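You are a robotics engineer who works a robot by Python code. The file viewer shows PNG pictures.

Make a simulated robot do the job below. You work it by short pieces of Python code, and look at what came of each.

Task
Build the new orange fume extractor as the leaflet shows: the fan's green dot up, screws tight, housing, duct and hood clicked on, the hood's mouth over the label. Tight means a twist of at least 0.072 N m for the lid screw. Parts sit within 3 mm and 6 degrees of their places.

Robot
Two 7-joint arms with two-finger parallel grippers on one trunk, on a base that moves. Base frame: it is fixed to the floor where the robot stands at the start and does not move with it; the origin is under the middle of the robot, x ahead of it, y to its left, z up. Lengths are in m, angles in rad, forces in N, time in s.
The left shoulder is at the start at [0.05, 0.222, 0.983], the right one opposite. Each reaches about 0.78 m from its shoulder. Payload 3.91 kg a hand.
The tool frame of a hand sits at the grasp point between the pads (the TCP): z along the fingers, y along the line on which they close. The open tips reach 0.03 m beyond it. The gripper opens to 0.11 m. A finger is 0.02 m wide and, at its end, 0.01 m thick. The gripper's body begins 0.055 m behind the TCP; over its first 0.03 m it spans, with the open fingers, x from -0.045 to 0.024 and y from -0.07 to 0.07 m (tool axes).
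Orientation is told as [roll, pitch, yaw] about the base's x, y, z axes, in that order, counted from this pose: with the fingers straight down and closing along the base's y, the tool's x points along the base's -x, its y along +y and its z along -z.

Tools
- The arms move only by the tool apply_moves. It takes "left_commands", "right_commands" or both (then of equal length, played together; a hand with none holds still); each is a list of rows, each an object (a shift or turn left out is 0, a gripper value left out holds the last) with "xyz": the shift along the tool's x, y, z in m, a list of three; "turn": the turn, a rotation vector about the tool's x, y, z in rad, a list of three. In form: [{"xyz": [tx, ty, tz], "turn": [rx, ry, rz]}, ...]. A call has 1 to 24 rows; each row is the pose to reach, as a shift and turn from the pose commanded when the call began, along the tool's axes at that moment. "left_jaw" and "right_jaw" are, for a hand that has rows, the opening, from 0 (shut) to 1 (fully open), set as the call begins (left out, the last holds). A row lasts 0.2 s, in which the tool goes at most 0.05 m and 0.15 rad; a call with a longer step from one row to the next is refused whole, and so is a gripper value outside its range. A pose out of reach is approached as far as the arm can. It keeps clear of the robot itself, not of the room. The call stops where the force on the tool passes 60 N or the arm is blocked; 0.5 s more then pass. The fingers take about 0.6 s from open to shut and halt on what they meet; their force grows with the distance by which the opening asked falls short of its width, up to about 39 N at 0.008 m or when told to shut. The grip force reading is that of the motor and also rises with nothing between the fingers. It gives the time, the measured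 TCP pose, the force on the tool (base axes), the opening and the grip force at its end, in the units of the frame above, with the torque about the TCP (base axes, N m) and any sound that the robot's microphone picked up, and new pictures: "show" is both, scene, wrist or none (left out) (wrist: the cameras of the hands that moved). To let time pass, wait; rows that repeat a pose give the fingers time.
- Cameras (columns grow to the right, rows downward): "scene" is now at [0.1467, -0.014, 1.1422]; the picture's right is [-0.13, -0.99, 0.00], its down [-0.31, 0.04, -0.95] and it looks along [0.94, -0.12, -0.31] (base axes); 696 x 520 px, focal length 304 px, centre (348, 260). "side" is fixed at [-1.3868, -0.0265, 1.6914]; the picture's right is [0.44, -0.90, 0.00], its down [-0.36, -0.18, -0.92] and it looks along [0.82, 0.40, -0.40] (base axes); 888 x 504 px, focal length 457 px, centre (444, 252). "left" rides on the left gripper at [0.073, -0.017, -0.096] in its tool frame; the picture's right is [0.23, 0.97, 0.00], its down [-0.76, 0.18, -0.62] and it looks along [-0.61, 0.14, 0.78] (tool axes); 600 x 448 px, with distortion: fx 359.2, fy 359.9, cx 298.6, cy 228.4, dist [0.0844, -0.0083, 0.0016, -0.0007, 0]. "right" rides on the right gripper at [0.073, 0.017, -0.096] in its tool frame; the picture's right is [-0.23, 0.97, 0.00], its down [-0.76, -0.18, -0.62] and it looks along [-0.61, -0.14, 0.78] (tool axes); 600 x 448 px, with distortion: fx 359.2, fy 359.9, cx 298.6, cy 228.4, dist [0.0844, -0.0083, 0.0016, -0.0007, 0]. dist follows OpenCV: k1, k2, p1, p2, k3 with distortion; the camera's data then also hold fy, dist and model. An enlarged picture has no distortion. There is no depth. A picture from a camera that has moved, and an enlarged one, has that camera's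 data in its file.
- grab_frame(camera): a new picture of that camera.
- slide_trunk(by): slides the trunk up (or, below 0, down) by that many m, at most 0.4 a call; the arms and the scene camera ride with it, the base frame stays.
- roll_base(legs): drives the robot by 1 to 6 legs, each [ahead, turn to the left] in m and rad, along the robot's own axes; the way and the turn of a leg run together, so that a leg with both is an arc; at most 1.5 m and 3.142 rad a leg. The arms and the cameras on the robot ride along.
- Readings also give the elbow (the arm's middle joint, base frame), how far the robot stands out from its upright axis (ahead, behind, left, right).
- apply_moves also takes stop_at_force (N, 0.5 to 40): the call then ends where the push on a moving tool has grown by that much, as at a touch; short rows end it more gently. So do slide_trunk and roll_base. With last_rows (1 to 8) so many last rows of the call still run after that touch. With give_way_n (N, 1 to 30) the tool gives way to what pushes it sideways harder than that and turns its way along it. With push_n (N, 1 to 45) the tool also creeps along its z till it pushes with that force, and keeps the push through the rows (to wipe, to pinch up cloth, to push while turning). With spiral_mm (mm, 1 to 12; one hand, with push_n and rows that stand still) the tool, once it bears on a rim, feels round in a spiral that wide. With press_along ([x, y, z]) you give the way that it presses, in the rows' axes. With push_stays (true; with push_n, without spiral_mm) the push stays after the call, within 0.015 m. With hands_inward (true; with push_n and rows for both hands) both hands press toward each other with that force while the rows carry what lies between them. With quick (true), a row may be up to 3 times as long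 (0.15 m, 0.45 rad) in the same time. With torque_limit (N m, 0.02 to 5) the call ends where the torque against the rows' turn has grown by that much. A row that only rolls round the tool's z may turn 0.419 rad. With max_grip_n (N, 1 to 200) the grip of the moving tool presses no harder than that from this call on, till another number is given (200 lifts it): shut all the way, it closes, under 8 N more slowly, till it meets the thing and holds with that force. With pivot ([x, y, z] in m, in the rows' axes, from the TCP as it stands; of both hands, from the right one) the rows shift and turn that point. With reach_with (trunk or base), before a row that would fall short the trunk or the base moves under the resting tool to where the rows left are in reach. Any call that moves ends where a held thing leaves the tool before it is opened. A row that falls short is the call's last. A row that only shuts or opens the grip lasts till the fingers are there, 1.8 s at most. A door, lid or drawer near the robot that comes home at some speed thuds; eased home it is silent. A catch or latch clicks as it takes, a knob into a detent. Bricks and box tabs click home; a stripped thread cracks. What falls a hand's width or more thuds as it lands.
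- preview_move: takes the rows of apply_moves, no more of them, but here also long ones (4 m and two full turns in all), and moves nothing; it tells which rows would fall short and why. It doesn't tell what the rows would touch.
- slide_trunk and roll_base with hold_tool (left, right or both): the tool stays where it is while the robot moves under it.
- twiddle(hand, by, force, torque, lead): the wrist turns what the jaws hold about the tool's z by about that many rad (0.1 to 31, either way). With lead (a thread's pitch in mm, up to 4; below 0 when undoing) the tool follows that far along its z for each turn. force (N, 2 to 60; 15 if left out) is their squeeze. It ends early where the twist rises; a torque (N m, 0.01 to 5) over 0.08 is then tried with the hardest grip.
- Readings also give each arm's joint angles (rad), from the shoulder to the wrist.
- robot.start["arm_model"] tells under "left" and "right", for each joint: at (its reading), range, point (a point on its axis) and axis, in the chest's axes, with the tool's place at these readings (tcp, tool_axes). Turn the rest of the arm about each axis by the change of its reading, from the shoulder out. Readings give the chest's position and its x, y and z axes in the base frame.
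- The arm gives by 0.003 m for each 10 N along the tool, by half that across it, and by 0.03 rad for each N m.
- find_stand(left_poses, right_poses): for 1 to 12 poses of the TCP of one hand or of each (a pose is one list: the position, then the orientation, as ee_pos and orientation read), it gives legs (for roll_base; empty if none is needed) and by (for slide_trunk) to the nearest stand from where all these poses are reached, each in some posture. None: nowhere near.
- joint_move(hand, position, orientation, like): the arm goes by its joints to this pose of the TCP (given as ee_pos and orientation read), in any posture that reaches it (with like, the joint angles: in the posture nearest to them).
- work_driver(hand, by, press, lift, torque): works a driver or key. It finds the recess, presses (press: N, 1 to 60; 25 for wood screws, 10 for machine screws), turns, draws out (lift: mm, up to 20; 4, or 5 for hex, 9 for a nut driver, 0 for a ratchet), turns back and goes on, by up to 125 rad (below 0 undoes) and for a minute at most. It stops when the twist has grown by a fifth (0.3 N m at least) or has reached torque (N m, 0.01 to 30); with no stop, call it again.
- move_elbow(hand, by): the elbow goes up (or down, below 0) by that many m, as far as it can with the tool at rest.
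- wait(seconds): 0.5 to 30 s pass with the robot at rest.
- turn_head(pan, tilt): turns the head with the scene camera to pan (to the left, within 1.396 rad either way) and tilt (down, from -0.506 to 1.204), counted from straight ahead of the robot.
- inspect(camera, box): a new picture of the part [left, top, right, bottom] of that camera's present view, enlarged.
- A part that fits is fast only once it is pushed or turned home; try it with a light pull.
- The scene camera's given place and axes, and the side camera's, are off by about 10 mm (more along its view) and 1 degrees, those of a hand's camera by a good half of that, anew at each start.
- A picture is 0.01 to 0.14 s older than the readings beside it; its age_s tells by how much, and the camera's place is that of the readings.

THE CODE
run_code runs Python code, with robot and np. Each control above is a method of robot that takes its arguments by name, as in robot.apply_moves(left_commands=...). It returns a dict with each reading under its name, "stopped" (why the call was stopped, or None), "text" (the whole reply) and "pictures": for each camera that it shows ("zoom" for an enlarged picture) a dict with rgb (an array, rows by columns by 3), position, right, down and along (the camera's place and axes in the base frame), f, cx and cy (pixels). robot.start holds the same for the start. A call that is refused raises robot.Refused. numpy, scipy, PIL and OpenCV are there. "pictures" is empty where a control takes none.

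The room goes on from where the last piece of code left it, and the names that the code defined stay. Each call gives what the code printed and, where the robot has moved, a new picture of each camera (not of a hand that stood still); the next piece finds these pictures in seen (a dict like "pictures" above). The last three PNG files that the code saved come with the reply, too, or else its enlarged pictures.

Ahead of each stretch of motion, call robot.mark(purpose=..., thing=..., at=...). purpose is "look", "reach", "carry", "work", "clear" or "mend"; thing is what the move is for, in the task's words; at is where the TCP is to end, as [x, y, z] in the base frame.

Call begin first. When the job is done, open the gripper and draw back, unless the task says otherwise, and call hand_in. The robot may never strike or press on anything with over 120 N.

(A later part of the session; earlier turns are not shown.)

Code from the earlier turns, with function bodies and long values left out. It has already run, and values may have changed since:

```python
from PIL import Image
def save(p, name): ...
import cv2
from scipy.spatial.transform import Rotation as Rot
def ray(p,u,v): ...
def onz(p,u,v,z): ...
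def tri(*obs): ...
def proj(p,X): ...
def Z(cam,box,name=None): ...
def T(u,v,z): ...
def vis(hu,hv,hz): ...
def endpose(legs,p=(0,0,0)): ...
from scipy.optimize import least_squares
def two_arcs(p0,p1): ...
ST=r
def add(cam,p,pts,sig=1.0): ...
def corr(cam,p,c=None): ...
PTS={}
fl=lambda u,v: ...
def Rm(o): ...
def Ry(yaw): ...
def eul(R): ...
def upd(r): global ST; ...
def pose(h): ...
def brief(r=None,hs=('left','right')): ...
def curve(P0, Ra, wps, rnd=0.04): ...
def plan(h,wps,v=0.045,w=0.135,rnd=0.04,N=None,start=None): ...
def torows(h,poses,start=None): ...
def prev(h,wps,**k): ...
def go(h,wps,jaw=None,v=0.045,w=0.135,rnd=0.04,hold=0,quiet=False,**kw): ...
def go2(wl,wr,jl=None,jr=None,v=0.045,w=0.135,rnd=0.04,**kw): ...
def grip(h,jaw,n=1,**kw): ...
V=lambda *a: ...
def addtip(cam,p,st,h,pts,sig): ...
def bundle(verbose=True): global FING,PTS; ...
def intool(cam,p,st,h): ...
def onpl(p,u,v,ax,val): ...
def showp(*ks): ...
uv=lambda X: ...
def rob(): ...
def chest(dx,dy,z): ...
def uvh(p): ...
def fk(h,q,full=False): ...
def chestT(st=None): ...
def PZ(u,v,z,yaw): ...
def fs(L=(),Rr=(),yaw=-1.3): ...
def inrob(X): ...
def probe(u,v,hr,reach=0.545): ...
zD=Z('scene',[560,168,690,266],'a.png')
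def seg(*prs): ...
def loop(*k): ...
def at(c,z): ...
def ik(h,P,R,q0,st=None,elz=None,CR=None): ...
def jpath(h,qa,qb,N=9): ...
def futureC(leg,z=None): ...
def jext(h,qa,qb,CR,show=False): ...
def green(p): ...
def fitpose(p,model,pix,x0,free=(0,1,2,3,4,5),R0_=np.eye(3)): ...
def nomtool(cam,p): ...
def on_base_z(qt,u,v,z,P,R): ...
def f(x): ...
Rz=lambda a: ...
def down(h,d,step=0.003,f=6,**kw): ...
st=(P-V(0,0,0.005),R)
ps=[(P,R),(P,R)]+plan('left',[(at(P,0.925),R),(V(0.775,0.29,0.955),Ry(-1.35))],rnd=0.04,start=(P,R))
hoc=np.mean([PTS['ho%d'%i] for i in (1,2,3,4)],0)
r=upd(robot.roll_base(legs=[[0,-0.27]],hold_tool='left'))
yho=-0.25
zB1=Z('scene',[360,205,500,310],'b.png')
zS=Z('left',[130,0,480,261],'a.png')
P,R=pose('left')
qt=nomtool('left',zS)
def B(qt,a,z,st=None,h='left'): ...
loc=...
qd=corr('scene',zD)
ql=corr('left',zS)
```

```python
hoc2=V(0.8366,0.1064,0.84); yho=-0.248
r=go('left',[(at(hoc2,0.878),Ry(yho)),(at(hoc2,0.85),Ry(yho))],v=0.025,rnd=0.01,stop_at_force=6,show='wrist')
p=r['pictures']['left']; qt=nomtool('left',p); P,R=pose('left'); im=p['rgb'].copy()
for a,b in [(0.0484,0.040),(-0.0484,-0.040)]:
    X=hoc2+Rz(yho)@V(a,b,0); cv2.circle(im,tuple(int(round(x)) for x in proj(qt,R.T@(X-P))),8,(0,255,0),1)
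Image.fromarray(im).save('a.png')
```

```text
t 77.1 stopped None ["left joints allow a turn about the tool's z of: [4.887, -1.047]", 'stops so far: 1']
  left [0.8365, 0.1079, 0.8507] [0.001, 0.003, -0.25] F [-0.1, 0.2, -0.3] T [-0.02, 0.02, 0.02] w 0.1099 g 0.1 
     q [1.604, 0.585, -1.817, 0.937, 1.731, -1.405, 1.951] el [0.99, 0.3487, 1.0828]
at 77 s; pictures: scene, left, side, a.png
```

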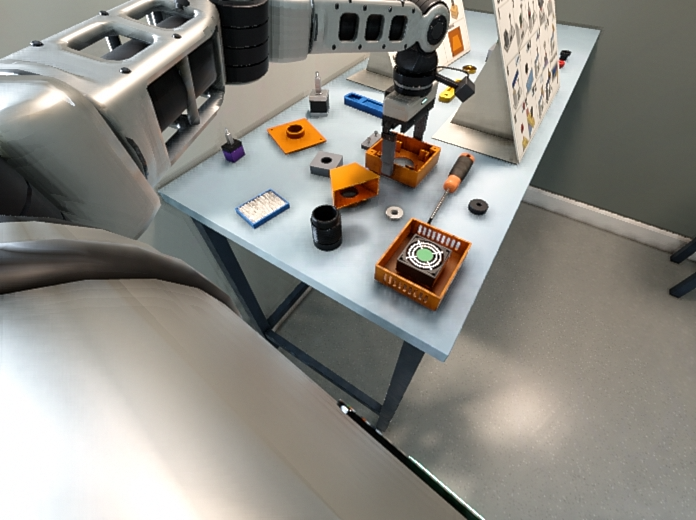

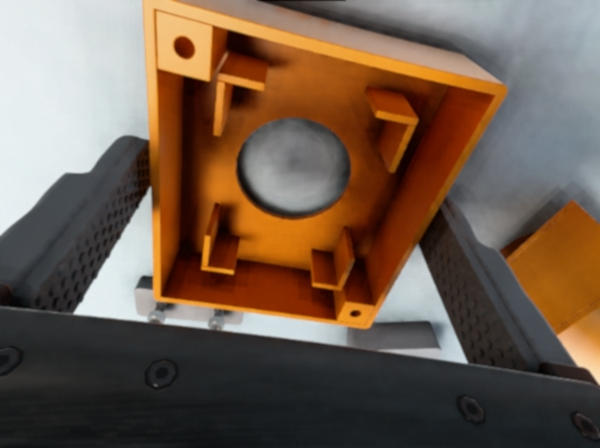

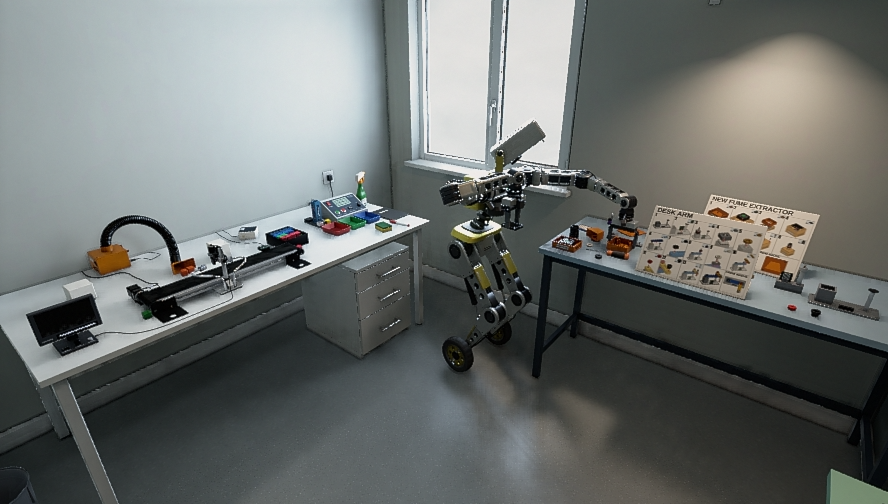

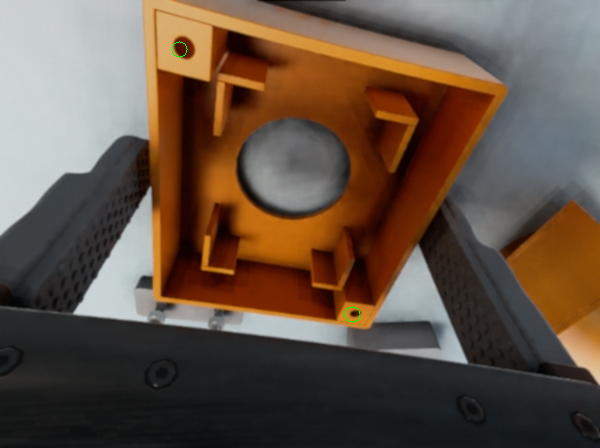

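```python
grip('left',0,max_grip_n=35); HOG=ST
zT=Z('left',[100,0,540,328],'b.png')
q=corr('scene',zB1)
hs=[onz(q,*a,0.8335) for a in [(366,341),(207,262),(283,156),(436,226)]]; bc=np.mean(hs,0); print(hs,bc)
cs=[onz(q,*a,0.8362) for a in [(404,461),(76,293),(260,60),(557,187)]]; print(cs,np.mean(cs,0))
e=cs[1]+cs[2]-cs[0]-cs[3]; e2=cs[0]+cs[1]-cs[2]-cs[3]; yb=(np.arctan2(e[1],e[0])+np.arctan2(e2[1],e2[0])-np.pi/2)/2; print(yb)
bc=np.mean(cs,0)
robot.mark(purpose='carry',thing='housing',at=[bc[0],bc[1],0.882])
P,R=pose('left')
go('left',[(at(P,0.945),R),(at(bc,0.945),Ry(yb-np.pi/2)),(at(bc,0.903),Ry(yb-np.pi/2))],rnd=0.05)
zU=Z('scene',[360,175,520,310],'a.png')
```

```text
t 78.1 stopped None ["left joints allow a turn about the tool's z of: [4.887, -1.047]", 'stops so far: 1']
  left [0.8375, 0.1082, 0.8496] [0.001, 0.003, -0.25] F [0.0, 0.8, -0.5] T [0.02, 0.02, -0.01] w 0.0991 g 34.7 
     q [1.606, 0.588, -1.817, 0.944, 1.73, -1.405, 1.957] el [0.99, 0.3487, 1.0828]
[array([0.7197, 0.3788, 0.8335]), array([0.7688, 0.3673, 0.8335]), array([0.7579, 0.3185, 0.8335]), array([0.7089, 0.3298, 0.8335])] [0.7389 0.3486 0.8335]
[array([0.7027, 0.4156, 0.8362]), array([0.8005, 0.3938, 0.8362]), array([0.7746, 0.2826, 0.8362]), array([0.678 , 0.3041, 0.8362])] [0.739  0.349  0.8362]
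-0.22127194328297817
t 81.5 stopped None ["left joints allow a turn about the tool's z of: [4.363, -1.571]", 'stops so far: 1']
  left [0.7384, 0.3487, 0.9036] [0.005, 0.0, -1.789] F [-0.1, 0.4, -0.1] T [-0.03, 0.02, -0.03] w 0.0991 g 34.6 
     q [1.763, 0.707, -1.737, 2.021, 1.684, -1.477, 1.374] el [1.0255, 0.3632, 1.1207]
at 82 s; pictures: scene, left, side, b.png, a.png
```

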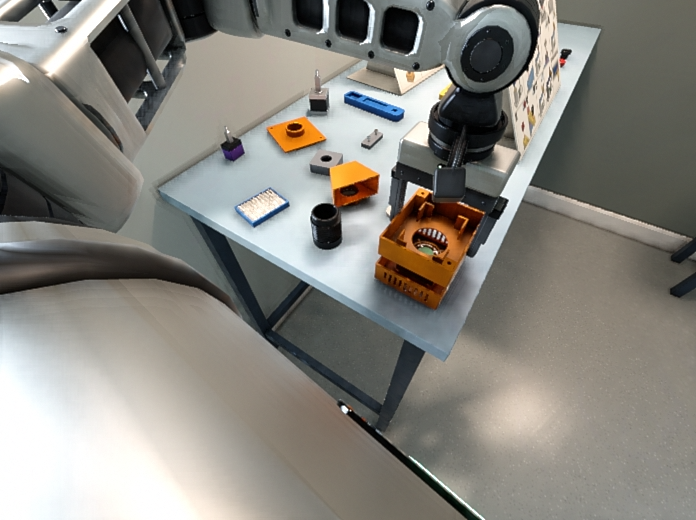

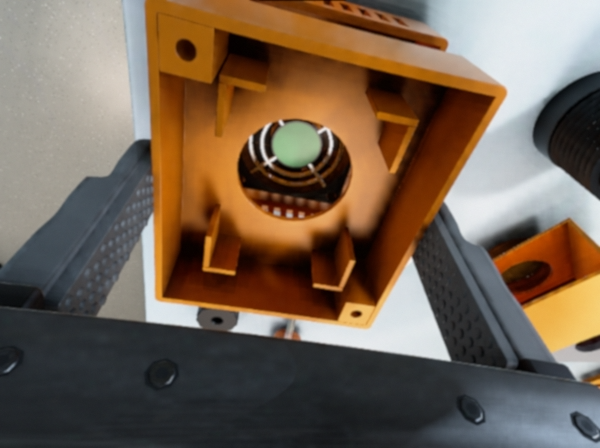

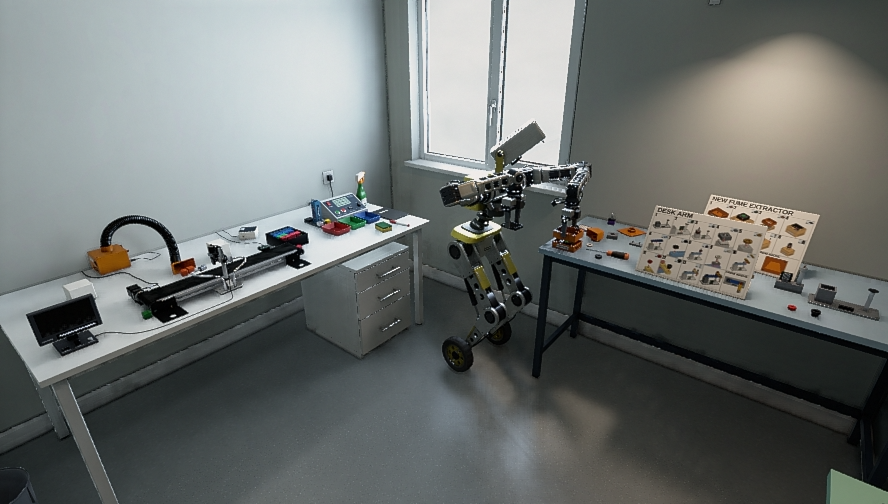

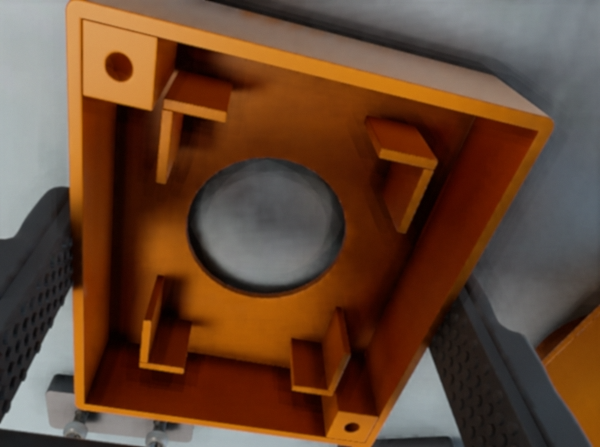

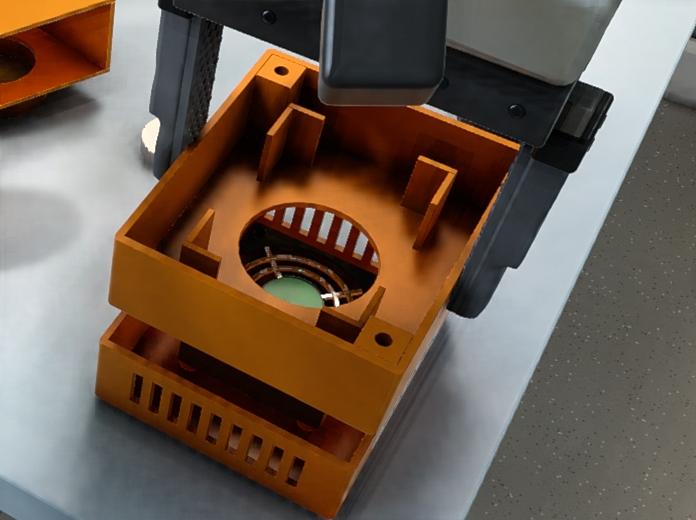

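```python
ST11=ST
zV=Z('scene',[365,215,475,312],'a.png')
zW=Z('left',[220,0,470,187],'b.png')
zX=Z('side',[540,212,610,252],'c.png')
```

```text
at 82 s; pictures: a.png, b.png, c.png
```

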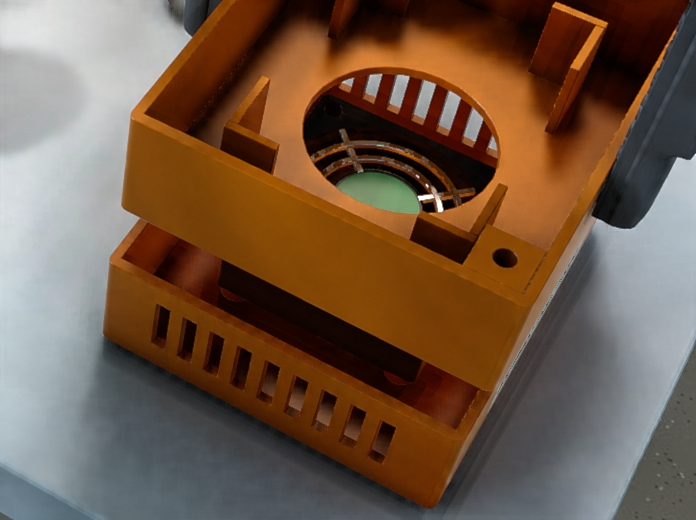

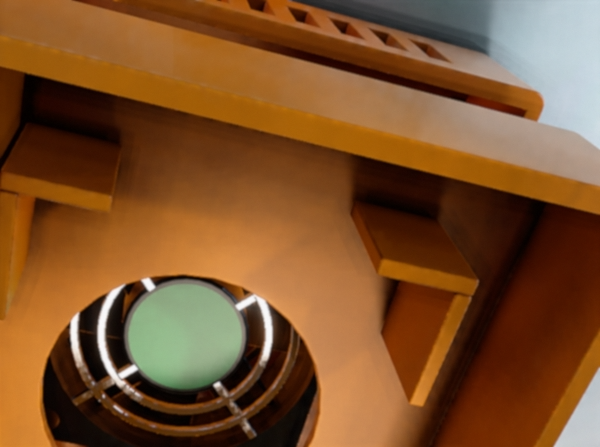

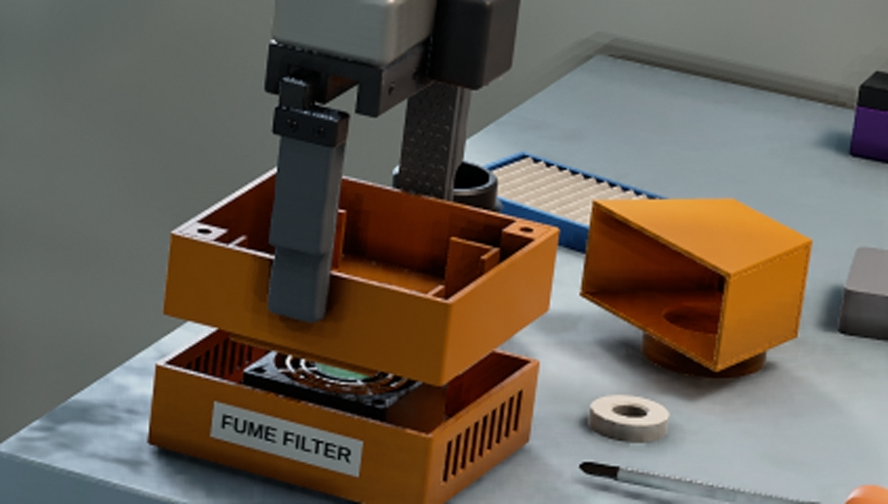

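```python
from scipy.ndimage import map_coordinates, gaussian_filter
def edge_pts(p,A,Bb,w=5,nseg=3,t0=0.08,t1=0.92,img=None):
    # returns measured points (t, pixel) near the projected segment A-B
    im=p['rgb'].astype(float) if img is None else img; out=[]
    for k in range(nseg):
        ts=t0+(t1-t0)*(k+np.linspace(0,1,14))/nseg
        px=np.array([proj(p,A+t_*(Bb-A)) for t_ in ts]); d=px[-1]-px[0]; d/=np.linalg.norm(d); nn=np.array([-d[1],d[0]])
        o=np.arange(-w-2,w+2.01,0.25); S=px[:,None,:]+o[None,:,None]*nn
        if S[...,0].min()<1 or S[...,1].min()<1 or S[...,0].max()>im.shape[1]-2 or S[...,1].max()>im.shape[0]-2: continue
        pr=np.stack([map_coordinates(im[...,c],[S[...,1],S[...,0]],order=1).mean(0) for c in range(3)],1)
        g=np.linalg.norm(gaussian_filter(pr,(2.5,0),order=(1,0)),axis=1)[8:-8]; oo=o[8:-8]
        i=np.argmax(g*(1-0.3*(oo/w)**2))
        if 0<i<len(g)-1: out.append((ts.mean(),px.mean(0)+oo[i]*nn,g[i]*4))
    return out
def edge_res(p,A,Bb,t_,pix):
    a=proj(p,A+(t_-0.03)*(Bb-A)); b=proj(p,A+(t_+0.03)*(Bb-A)); d=(b-a)/np.linalg.norm(b-a)
    return d[0]*(pix[1]-a[1])-d[1]*(pix[0]-a[0])
def draw(p,segs,name,pts=(),sc=1.5):
    im=cv2.resize(p['rgb'],None,fx=sc,fy=sc,interpolation=cv2.INTER_CUBIC)
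    for A,Bb in segs:
        px=np.array([(proj(p,A+t_*(Bb-A))+0.5)*sc-0.5 for t_ in np.linspace(0,1,12)])
        cv2.polylines(im,[np.round(px*8).astype(np.int32)],False,(0,255,255),1,cv2.LINE_AA,3)
    for x in pts: cv2.circle(im,tuple(int(round(k)) for k in (np.array(x)+0.5)*sc-0.5),3,(255,0,255),1)
    Image.fromarray(im).save(name)
# object frame: x along the short side (u), y along the long side (v), z=0 at the rim
def rect(hx,hy,z):
    c=[V(-hx,hy,z),V(hx,hy,z),V(hx,-hy,z),V(-hx,-hy,z)]
    return dict(N=(c[0],c[1]),B=(c[1],c[2]),F=(c[2],c[3]),L=(c[3],c[0]))   # near, back, far, label side
def tf(x,e): 
    Rr=Rz(x[5])@Rot.from_rotvec([x[3],x[4],0]).as_matrix(); return x[:3]+Rr@e[0],x[:3]+Rr@e[1]
# housing dimensions from the in-hand picture
qt=nomtool('left',zT); qt['rgb']=zT['rgb']
def hedges(x):
    hx=0.05;hy=x[6];w_=x[7]; O=rect(hx,hy,0);I=rect(hx-w_,hy-w_,0)
    Rr=Rot.from_rotvec(x[3:6]).as_matrix()@np.array([[0,1.,0],[1,0,0],[0,0,-1]])
    return [(x[:3]+Rr@a,x[:3]+Rr@b) for a,b in [O['N'],I['N'],O['B'],I['B'],O['F'],I['F'],O['L'],I['L']]]
x=np.array([0,0,0.0098,0,0,0,0.0585,0.003])
for w_ in (6,3,2.5):
    M=[(i,)+m for i,e in enumerate(hedges(x)) for m in edge_pts(qt,*e,w=w_,nseg=4)]
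    s=least_squares(lambda x:np.array([edge_res(qt,*hedges(x)[i],t_,px) for i,t_,px,g in M]),x,x_scale=0.001,loss='soft_l1',f_scale=0.5); x=s.x
    print(x,np.median(np.abs(s.fun)))
draw(qt,hedges(x),'a.png',[m[2] for m in M]); HOT=x.copy()
```

```text
[-0.0005  0.      0.0109 -0.0047  0.0017 -0.0011  0.0584  0.0029] 0.209612978660074
[-0.0002  0.0002  0.0107  0.0027 -0.0013 -0.001   0.058   0.0028] 0.1923968933815362
[-0.0002  0.0002  0.0107  0.0019 -0.0007 -0.0014  0.0581  0.0028] 0.21308054270507792
at 82 s; pictures: a.png
```

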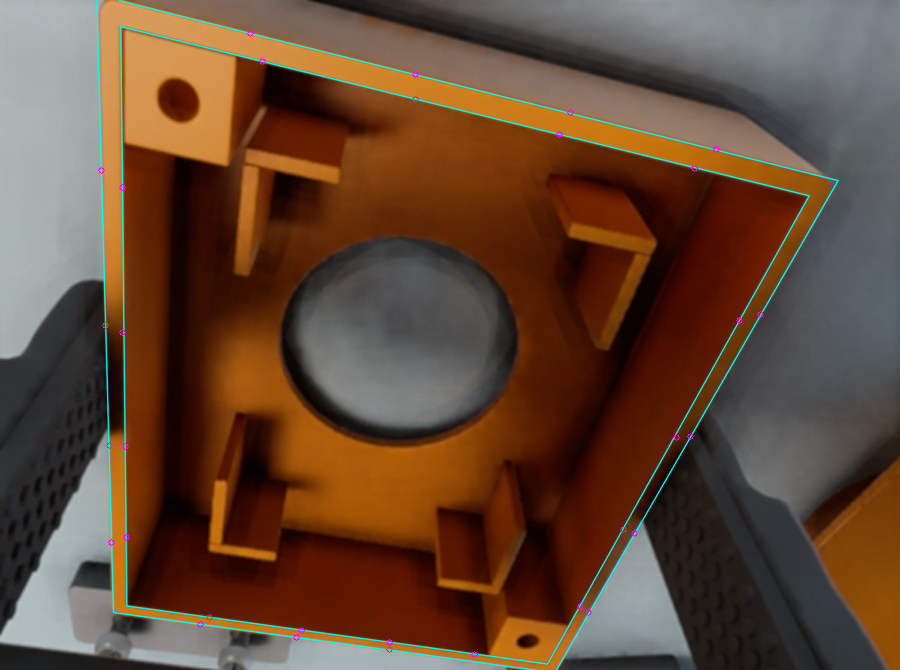

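```python
HX,HY,WT=0.05,0.058,0.0029
O=rect(HX,HY,0);I=rect(HX-WT,HY-WT,0)
def fit(items,x0,prior,ws=(6,3,2.5),verbose=True):
    # items: (picfun(x), edgefun(x), t0, t1, nseg); prior(x) -> residuals
    x=np.array(x0,float)
    for w_ in ws:
        M=[(i,)+m for i,it in enumerate(items) for m in edge_pts(it[0](x),*it[1](x),w=w_,t0=it[2],t1=it[3],nseg=it[4])]
        def f(x):
            ps={}; es={}
            for i,it in enumerate(items):
                if it[0] not in ps: ps[it[0]]=it[0](x)
                es[i]=it[1](x)
            return np.r_[[edge_res(ps[items[i][0]],*es[i],t_,px)/0.6 for i,t_,px,g in M],prior(x)]
        s=least_squares(f,x,x_scale=0.001,loss='soft_l1',f_scale=1.0); x=s.x
    if verbose: print(x,'med',np.median(np.abs(s.fun[:len(M)])*0.6).round(2),'n',len(M),'out',[(M[j][0],round(s.fun[j]*0.6,1)) for j in range(len(M)) if abs(s.fun[j])>2.5])
    return x,M
def show(items,x,M,pf,name):
    draw(pf(x),[(it[1](x)[0]+it[2]*(it[1](x)[1]-it[1](x)[0]),it[1](x)[0]+it[3]*(it[1](x)[1]-it[1](x)[0])) for it in items if it[0] is pf],name,[m[2] for m in M if items[m[0]][0] is pf])
# base alone, from the unobstructed picture
qB=corr('scene',zB1); pf=lambda x:qB
bp=lambda x:np.array([x[0],x[1],x[2],0,0,x[3]])
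items=[(pf,(lambda x,e=e:tf(bp(x),e)),0.08,0.92,3) for e in list(O.values())+list(I.values())]+[(pf,lambda x:tf(bp(x),rect(HX,HY,-x[4])['N']),0.08,0.92,3)]
x,M=fit(items,[bc[0],bc[1],0.8362,yb,0.034],lambda x:[]); show(items,x,M,pf,'a.png'); BASE0=x
def handcam(cam,p,P,R):
    q=nomtool(cam,p); q['position']=P+R@q['position']
    for k in('right','down','along'): q[k]=R@q[k]
    return q
P,R=pose('left')
def hp(x): return P+x[4:7],Rot.from_rotvec(x[7:10]).as_matrix()@R
def hedge(x,e):
    Pp,Rr=hp(x); Rh=Rr@Rot.from_rotvec(HOT[3:6]).as_matrix()@np.array([[0,1.,0],[1,0,0],[0,0,-1]])
    return tuple(Pp+Rr@HOT[:3]+Rh@a for a in e)
qV=corr('scene',zV);qU=corr('scene',zU); pV=lambda x:qV; pU=lambda x:qU; pW=lambda x:handcam('left',zW,*hp(x))
be=lambda e:(lambda x:tf(bp(x),e)); he=lambda e:(lambda x:hedge(x,e))
items=[(pV,be(O['N']),.06,.94,3),(pV,be(I['N']),.06,.94,3),(pV,be(rect(HX,HY,-BASE0[4])['N']),.06,.94,3),(pV,be(O['B']),.03,.14,1),(pV,be(I['B']),.03,.12,1),(pV,be(I['L']),.88,.98,1),
 (pV,be((V(HX-.0004,HY-.0004,0),V(HX-.0004,HY-.0004,-.034))),.1,.9,1),
 (pV,he(O['N']),.06,.94,3),(pV,he(I['N']),.25,.94,3),(pV,lambda x:hedge(x,rect(HX,HY,-x[10])['N']),.06,.94,3),(pU,he(O['B']),.04,.3,2),(pU,he(I['B']),.04,.8,3),(pU,he(O['B']),.7,.95,1),(pU,he(I['F']),.7,.95,1),(pU,he(O['F']),.7,.92,1),(pU,he(I['L']),.1,.8,3),
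 (pV,he((V(HX-.0004,HY-.0004,0),V(HX-.0004,HY-.0004,-.034))),.1,.9,1),
 (pW,be(O['N']),.4,.95,3),(pW,be(I['N']),.5,.95,3)]
def pr(x): return np.r_[(x[:4]-BASE0[:4])/V(.001,.001,.001,.002),x[4:7]/0.003,x[7:10]/0.003,(proj(pW(x),V(x[0],x[1],x[2]-0.0025))-(185.5,335))/1.5]
x,M=fit(items,np.r_[BASE0[:4],-0.001,-0.001,-0.001,0,0,0,0.034],pr,ws=(8,4,2.5)); show(items,x,M,pV,'b.png'); show(items,x,M,pW,'c.png')
Pp,Rr=hp(x); hc=Pp+Rr@HOT[:3]; print('housing',hc,'d',(hc-x[:3])*1000,'yaw',eul(Rr@Rot.from_rotvec(HOT[3:6]).as_matrix())-V(0,0,x[3]-np.pi/2)); XF=x
```

```text
[ 0.7391  0.3498  0.8369 -0.2215  0.0337] med 0.25 n 27 out []
[ 0.7391  0.3499  0.8371 -0.221  -0.0009 -0.0002 -0.0009 -0.0058 -0.0012 -0.0027  0.0341] med 0.25 n 39 out [(6, np.float64(-1.7))]
housing [0.7377 0.3482 0.8919] d [-1.3995 -1.7009 54.8974] yaw [ 0.0055 -0.0061  0.0015]
at 82 s; pictures: a.png, b.png, c.png
```

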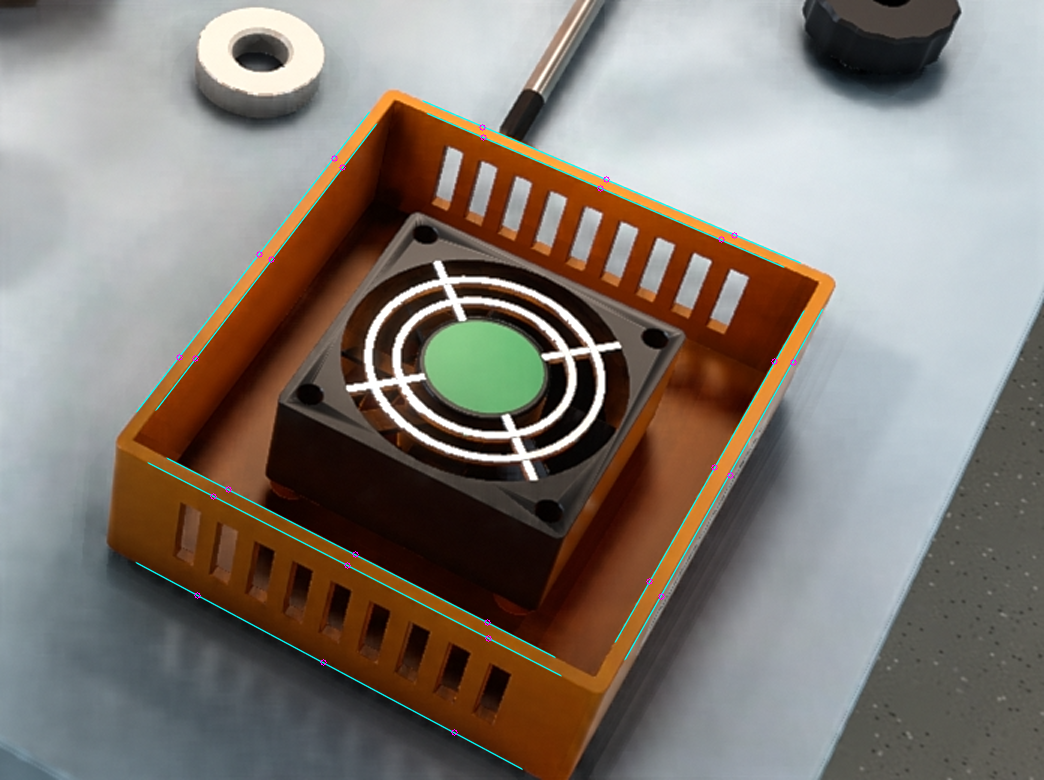

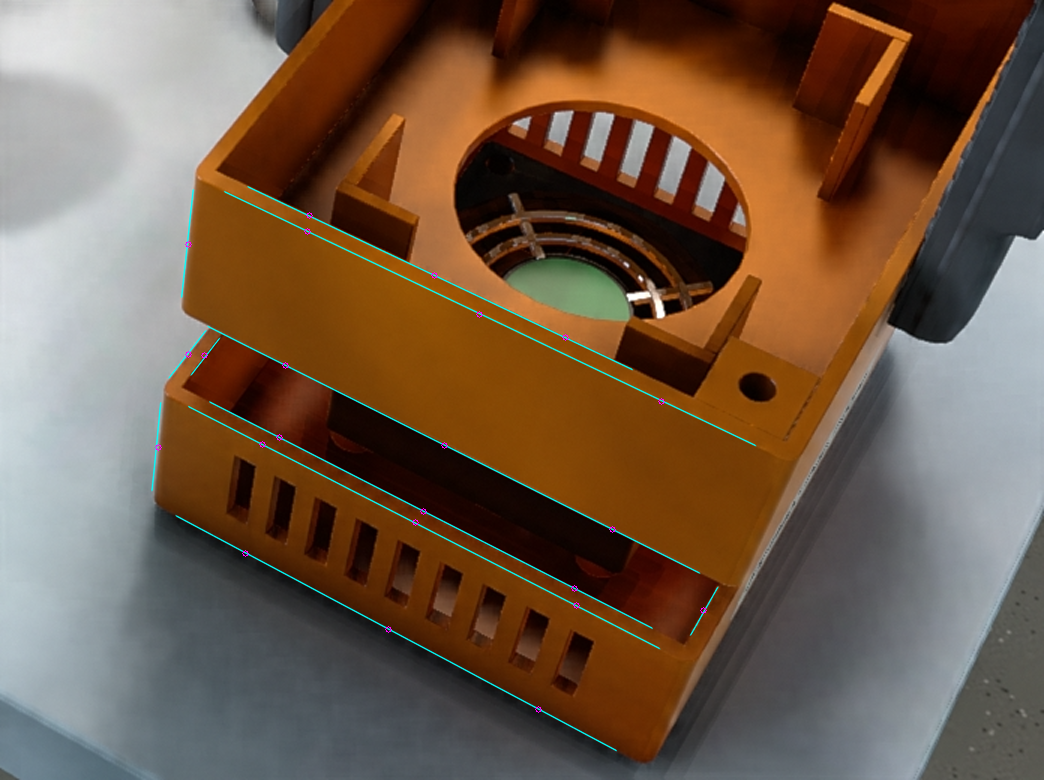

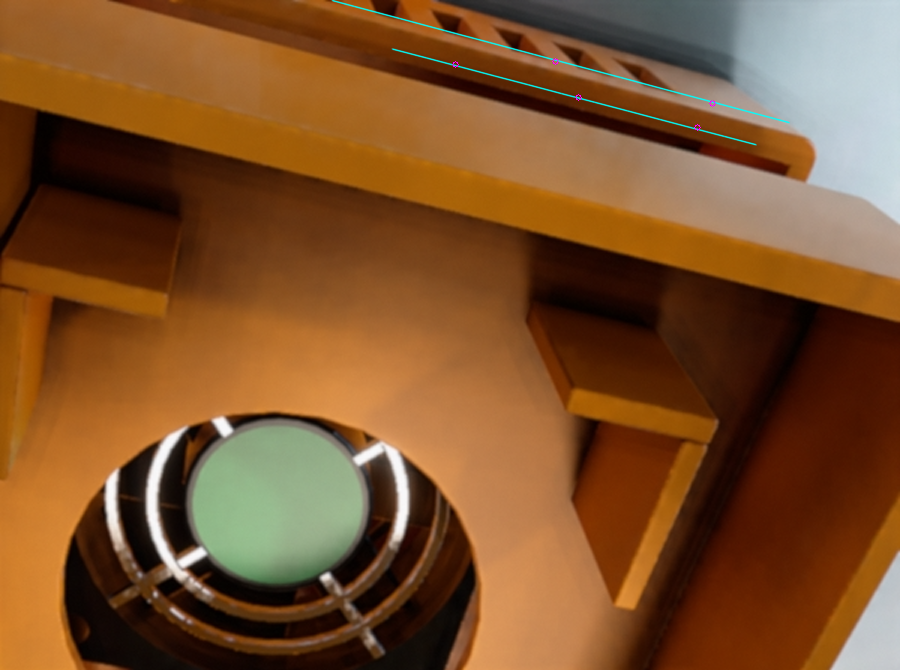

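```python
zW2=Z('left',[370,10,460,77]); Image.fromarray(np.clip((zW2['rgb'].astype(float)-60)*2,0,255).astype(np.uint8)).save('a.png')
q=handcam('left',zW2,*hp(XF)); print(proj(q,tf(bp(XF),I['N'])[1]),proj(q,tf(bp(XF),O['N'])[1]))
```

```text
[477.6113 226.1982] [544.6792 186.2145]
at 82 s; pictures: a.png
```

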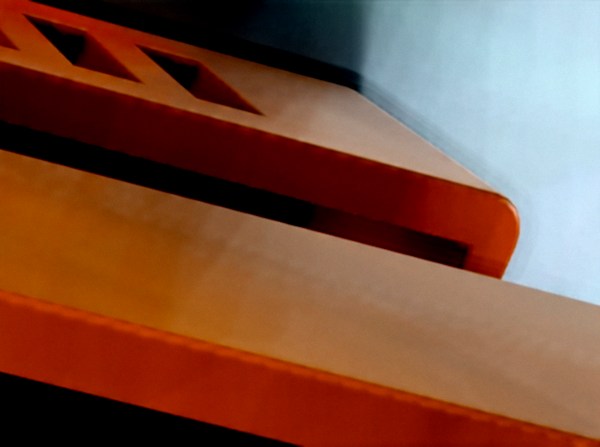

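```python
pW2=lambda x:handcam('left',zW2,*hp(x))
items2=[it for it in items if it[0] is not pW]
def pr2(x): 
    q=pW2(x); e=tf(bp(x),I['N']); eo=tf(bp(x),O['N'])
    return np.r_[pr(x),(proj(q,e[1])-(469,246))/3,edge_res(q,*e,0.7,(0,123))/3,edge_res(q,*eo,0.9,(400,171))/3,edge_res(q,*eo,0.65,(0,63))/3]
x,M=fit(items2,XF,pr2,ws=(3,2.5)); print(pr2(x).round(1))
Pp,Rr=hp(x); hc=Pp+Rr@HOT[:3]; dE=eul(Rr@Rot.from_rotvec(HOT[3:6]).as_matrix())-V(0,0,x[3]-np.pi/2); print('housing',hc,'d',(hc-x[:3])*1000,'yaw',dE); XF=x
```

```text
[ 0.7391  0.3494  0.8364 -0.2216 -0.0009  0.0004 -0.0003 -0.0029 -0.0002 -0.0017  0.0339] med 0.23 n 34 out []
[-0.  -0.4 -0.5 -0.1 -0.3  0.1 -0.1 -1.  -0.1 -0.6  0.1  1.  -0.6 -0.2  0.3  0.2 -0.1]
housing [0.7377 0.3488 0.8925] d [-1.391  -0.5902 56.1558] yaw [ 0.0039 -0.0035  0.003 ]
at 82 s; pictures: none, as the robot has not moved
```

```python
def rel(h,d,rv=(0,0,0),k=2,**kw):
    P,R=pose(h); rows=[dict(xyz=[float(a) for a in R.T@np.array(d)*(i+1)/k],turn=[float(a) for a in R.T@np.array(rv,float)*(i+1)/k]) for i in range(k)]
    r=upd(robot.apply_moves(**{h+'_commands':rows},**kw)); brief(r,(h,)); return r
rel('left',(0.0014,0.0008,-0.014),(0,0,-0.003))
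zV=Z('scene',[365,215,475,312]); zU=Z('scene',[360,175,520,310]); zW=Z('left',[220,0,470,187],'b.png')
P,R=pose('left'); qV=corr('scene',zV);qU=corr('scene',zU)
items3=[items[i] for i in (0,2,6,7,8,9,10,11,12,13,14,15,16)]
def pr3(x): return np.r_[(x[:4]-XF[:4])/V(.0005,.0005,.0005,.001),(x[4:7]-XF[4:7])/0.001,(x[7:10]-XF[7:10])/0.002,(x[10]-0.034)/0.0001]
x,M=fit(items3,XF,pr3,ws=(5,3,2.5)); show(items3,x,M,pV,'a.png')
Pp,Rr=hp(x); hc=Pp+Rr@HOT[:3]; dE=eul(Rr@Rot.from_rotvec(HOT[3:6]).as_matrix())-V(0,0,x[3]-np.pi/2); print('housing',hc,'d',(hc-x[:3])*1000,'yaw',dE)
```

```text
t 82.4 stopped None ["left joints allow a turn about the tool's z of: [4.363, -1.571]", 'stops so far: 1']
  left [0.7385, 0.3486, 0.8891] [0.004, 0.0, -1.798] F [0.0, -0.7, -0.5] T [-0.02, 0.01, 0.02] w 0.0991 g 35.0 
     q [1.737, 0.709, -1.752, 2.03, 1.649, -1.456, 1.372] el [1.0254, 0.3606, 1.1145]
[ 0.7388  0.3495  0.8364 -0.2215  0.0001  0.001  -0.0002 -0.0037 -0.0011 -0.0026  0.034 ] med 0.2 n 27 out []
housing [0.7388 0.3494 0.8781] d [ 0.0463 -0.1298 41.7718] yaw [ 0.004  -0.004  -0.0069]
at 82 s; pictures: scene, left, side, b.png, a.png
```

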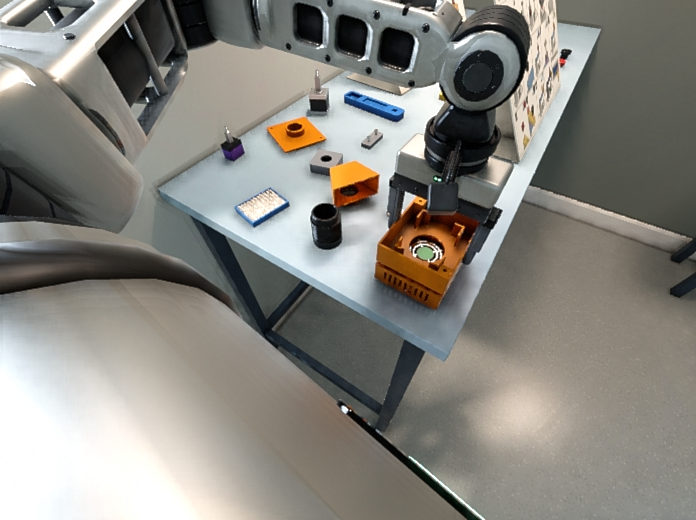

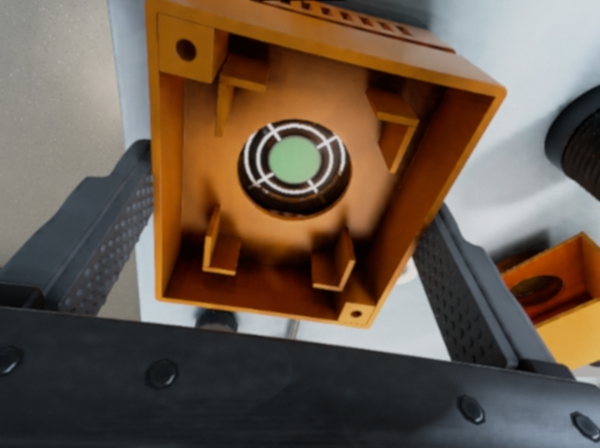

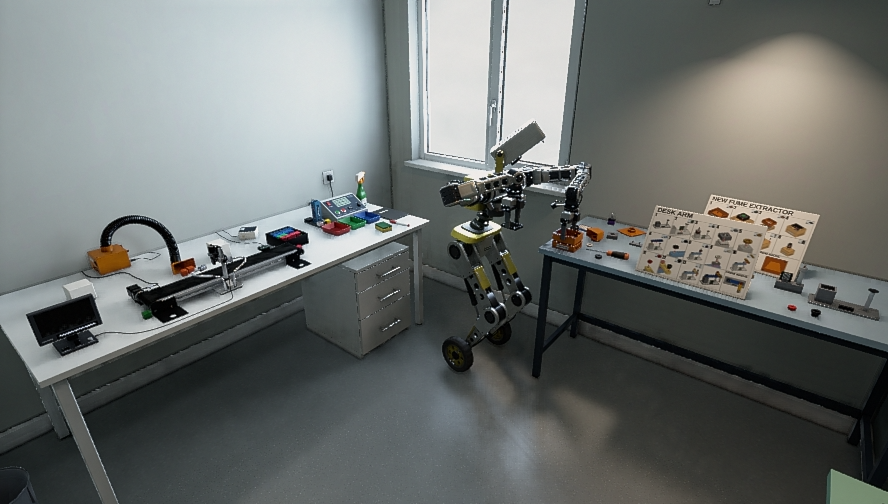

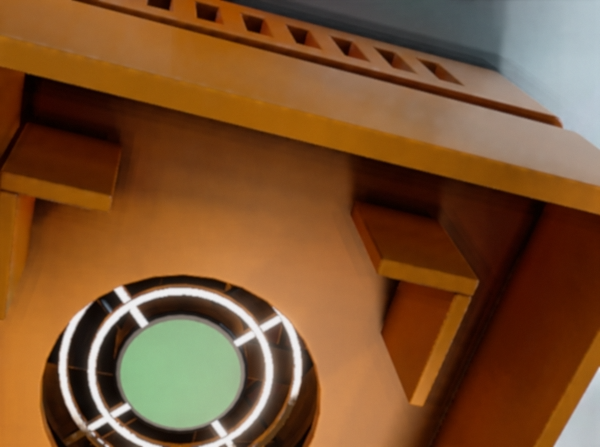

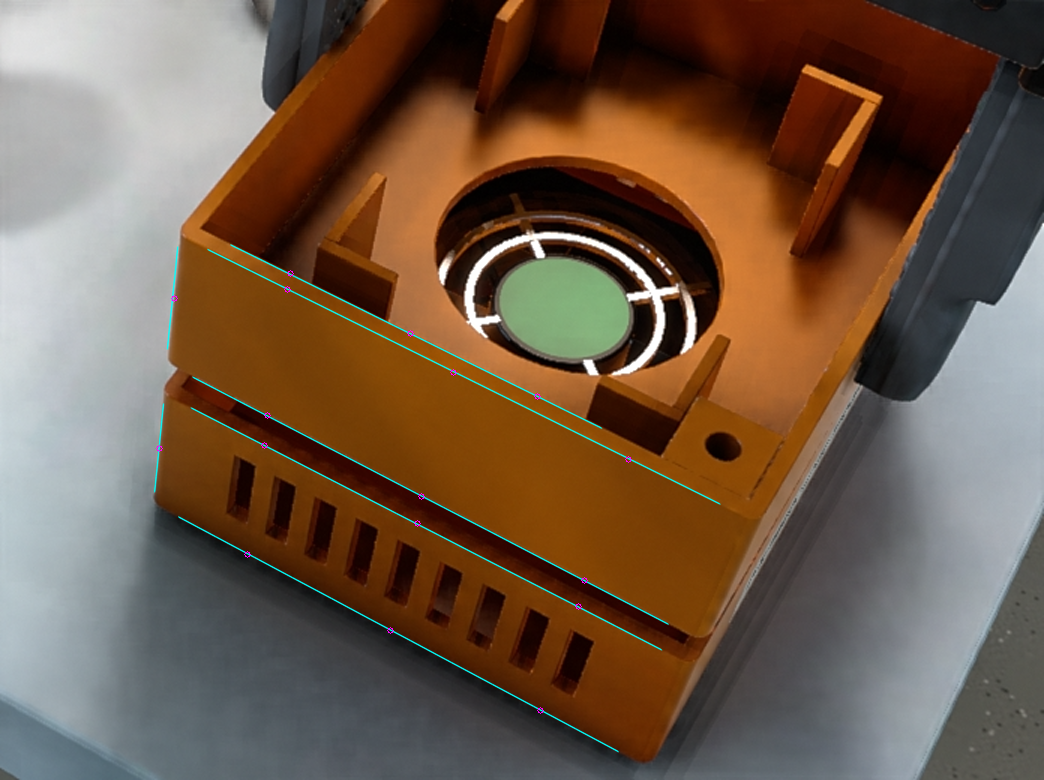

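```python
robot.mark(purpose='work',thing='housing',at=[0.7385,0.3486,0.881])
r=rel('left',(0,0,-0.012),(0,0,0.004),k=5,stop_at_force=8)
zV=Z('scene',[365,215,475,312],'a.png')
```

```text
t 84.1 stopped stopped in row 5 (left hand): the force on the tool changed by as much as was asked; the commanded pose now lies on the row's line, as far along as the tool got ["left joints allow a turn about the tool's z of: [4.363, -1.571]", 'heard: snap', 'stops so far: 1', "stopped in row 5 (left hand): the force on the tool changed by as much as was asked; the commanded pose now lies on the row's line, as far along as the tool got"]
  left [0.7407, 0.3491, 0.8821] [0.002, 0.001, -1.789] F [0.4, -0.2, -0.4] T [0.04, 0.03, -0.02] w 0.0991 g 34.7 
     q [1.731, 0.707, -1.778, 2.028, 1.635, -1.429, 1.382] el [1.0233, 0.3623, 1.1136]
at 84 s; pictures: scene, left, side, a.png
```

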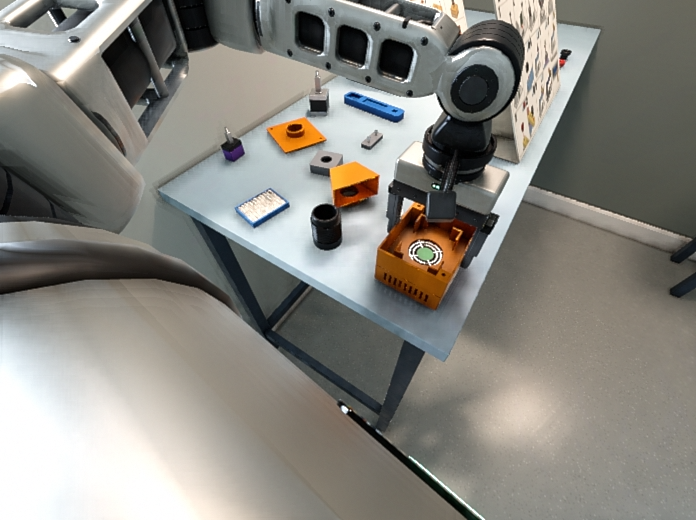

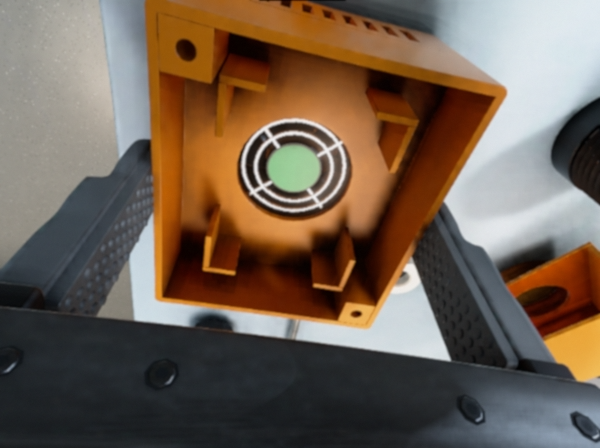

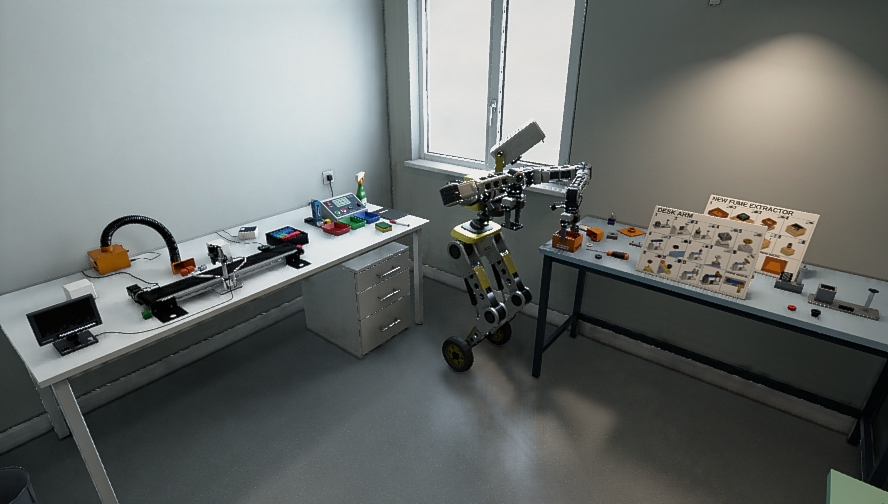

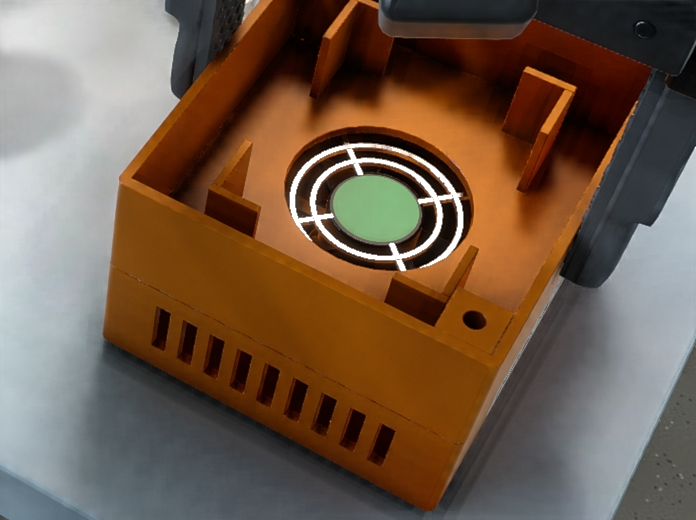

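```python
r=rel('left',(0,0,-0.006),k=2)
r=rel('left',(0,0,0.010),k=3)
zV=Z('scene',[365,215,475,312],'a.png'); zX=Z('side',[540,215,610,255],'b.png')
```

```text
t 84.6 stopped None ["left joints allow a turn about the tool's z of: [4.363, -1.571]", 'stops so far: 1']
  left [0.7408, 0.349, 0.8819] [0.0, 0.003, -1.789] F [5.0, 0.9, 12.5] T [0.14, 0.09, -0.02] w 0.0991 g 35.0 
     q [1.726, 0.707, -1.777, 2.025, 1.634, -1.428, 1.379] el [1.0266, 0.36, 1.1125]
t 85.5 stopped None ["left joints allow a turn about the tool's z of: [4.363, -1.571]", 'stops so far: 1']
  left [0.7387, 0.3486, 0.8859] [0.006, 0.0, -1.789] F [-0.3, -0.4, -2.8] T [-0.01, 0.0, -0.03] w 0.0991 g 35.0 
     q [1.733, 0.703, -1.772, 2.025, 1.641, -1.438, 1.382] el [1.0244, 0.3602, 1.1125]
at 86 s; pictures: scene, left, side, a.png, b.png
```

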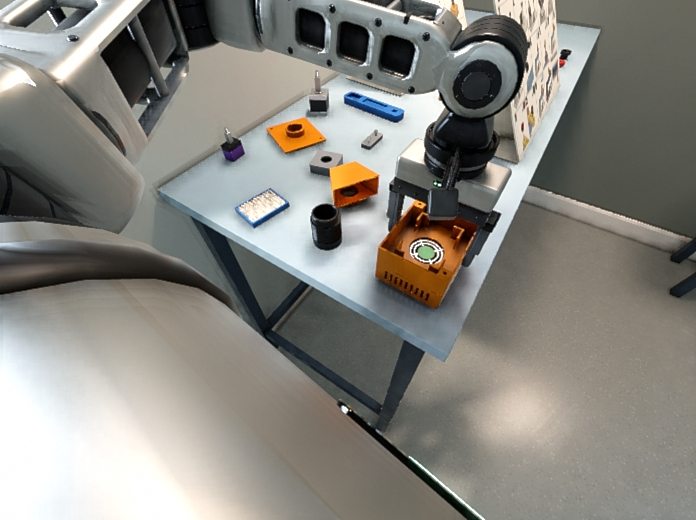

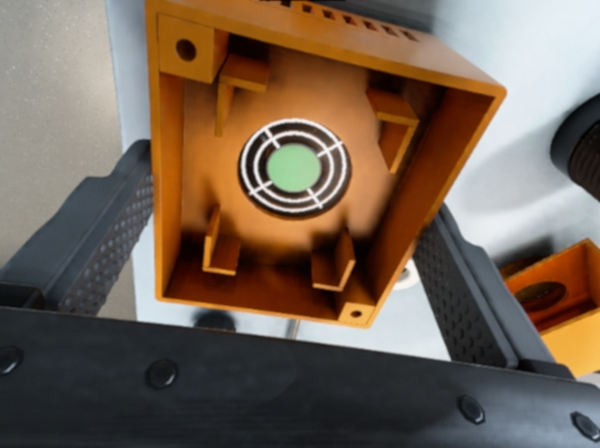

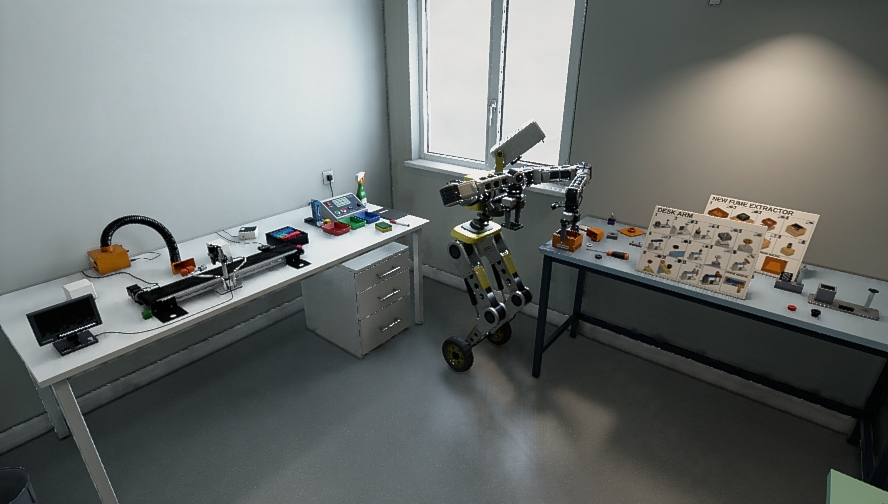

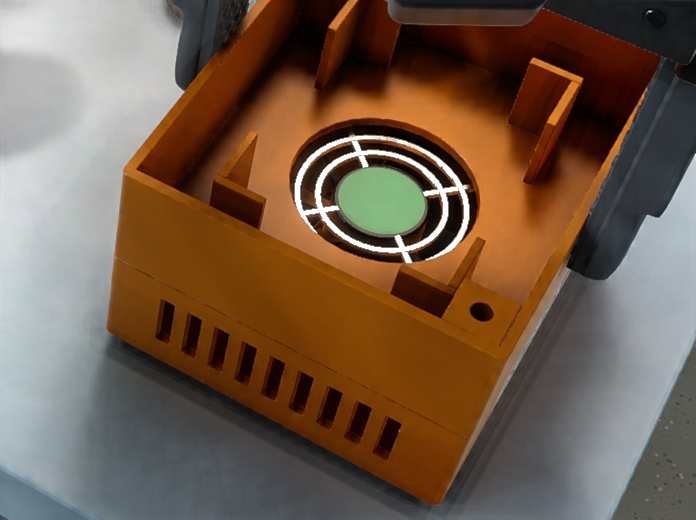

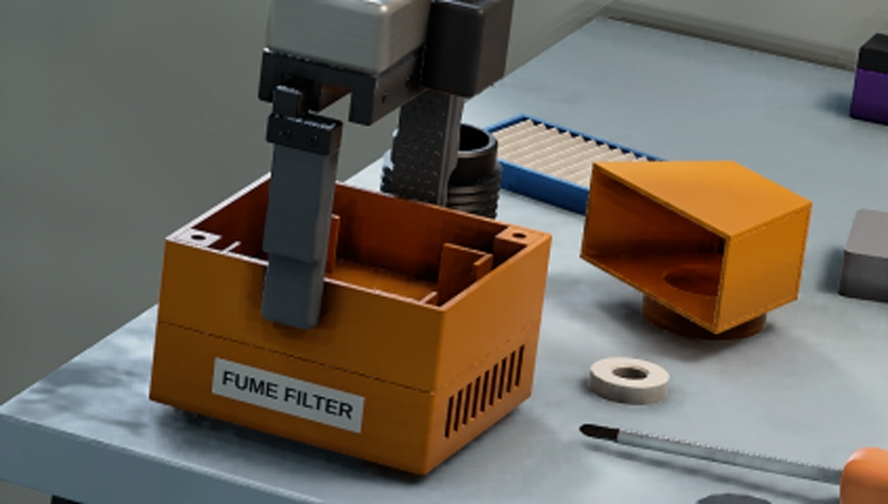

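```python
zY=Z('left',[190,30,440,300],'a.png'); zU=Z('scene',[385,205,475,280],'b.png')
P,R=pose('left')
qY=handcam('left',zY,P,R); qU=corr('scene',zU)
Rh=R@Rot.from_rotvec(HOT[3:6]).as_matrix()@np.array([[0,1.,0],[1,0,0],[0,0,-1]]); Ph=P+R@HOT[:3]
def hloc(q,u,v,z):
    o,d=ray(q,u,v); o=Rh.T@(o-Ph); d=Rh.T@d; return ((o+d*(z-o[2])/d[2])*1000).round(1)
```

```text
at 86 s; pictures: a.png, b.png
```

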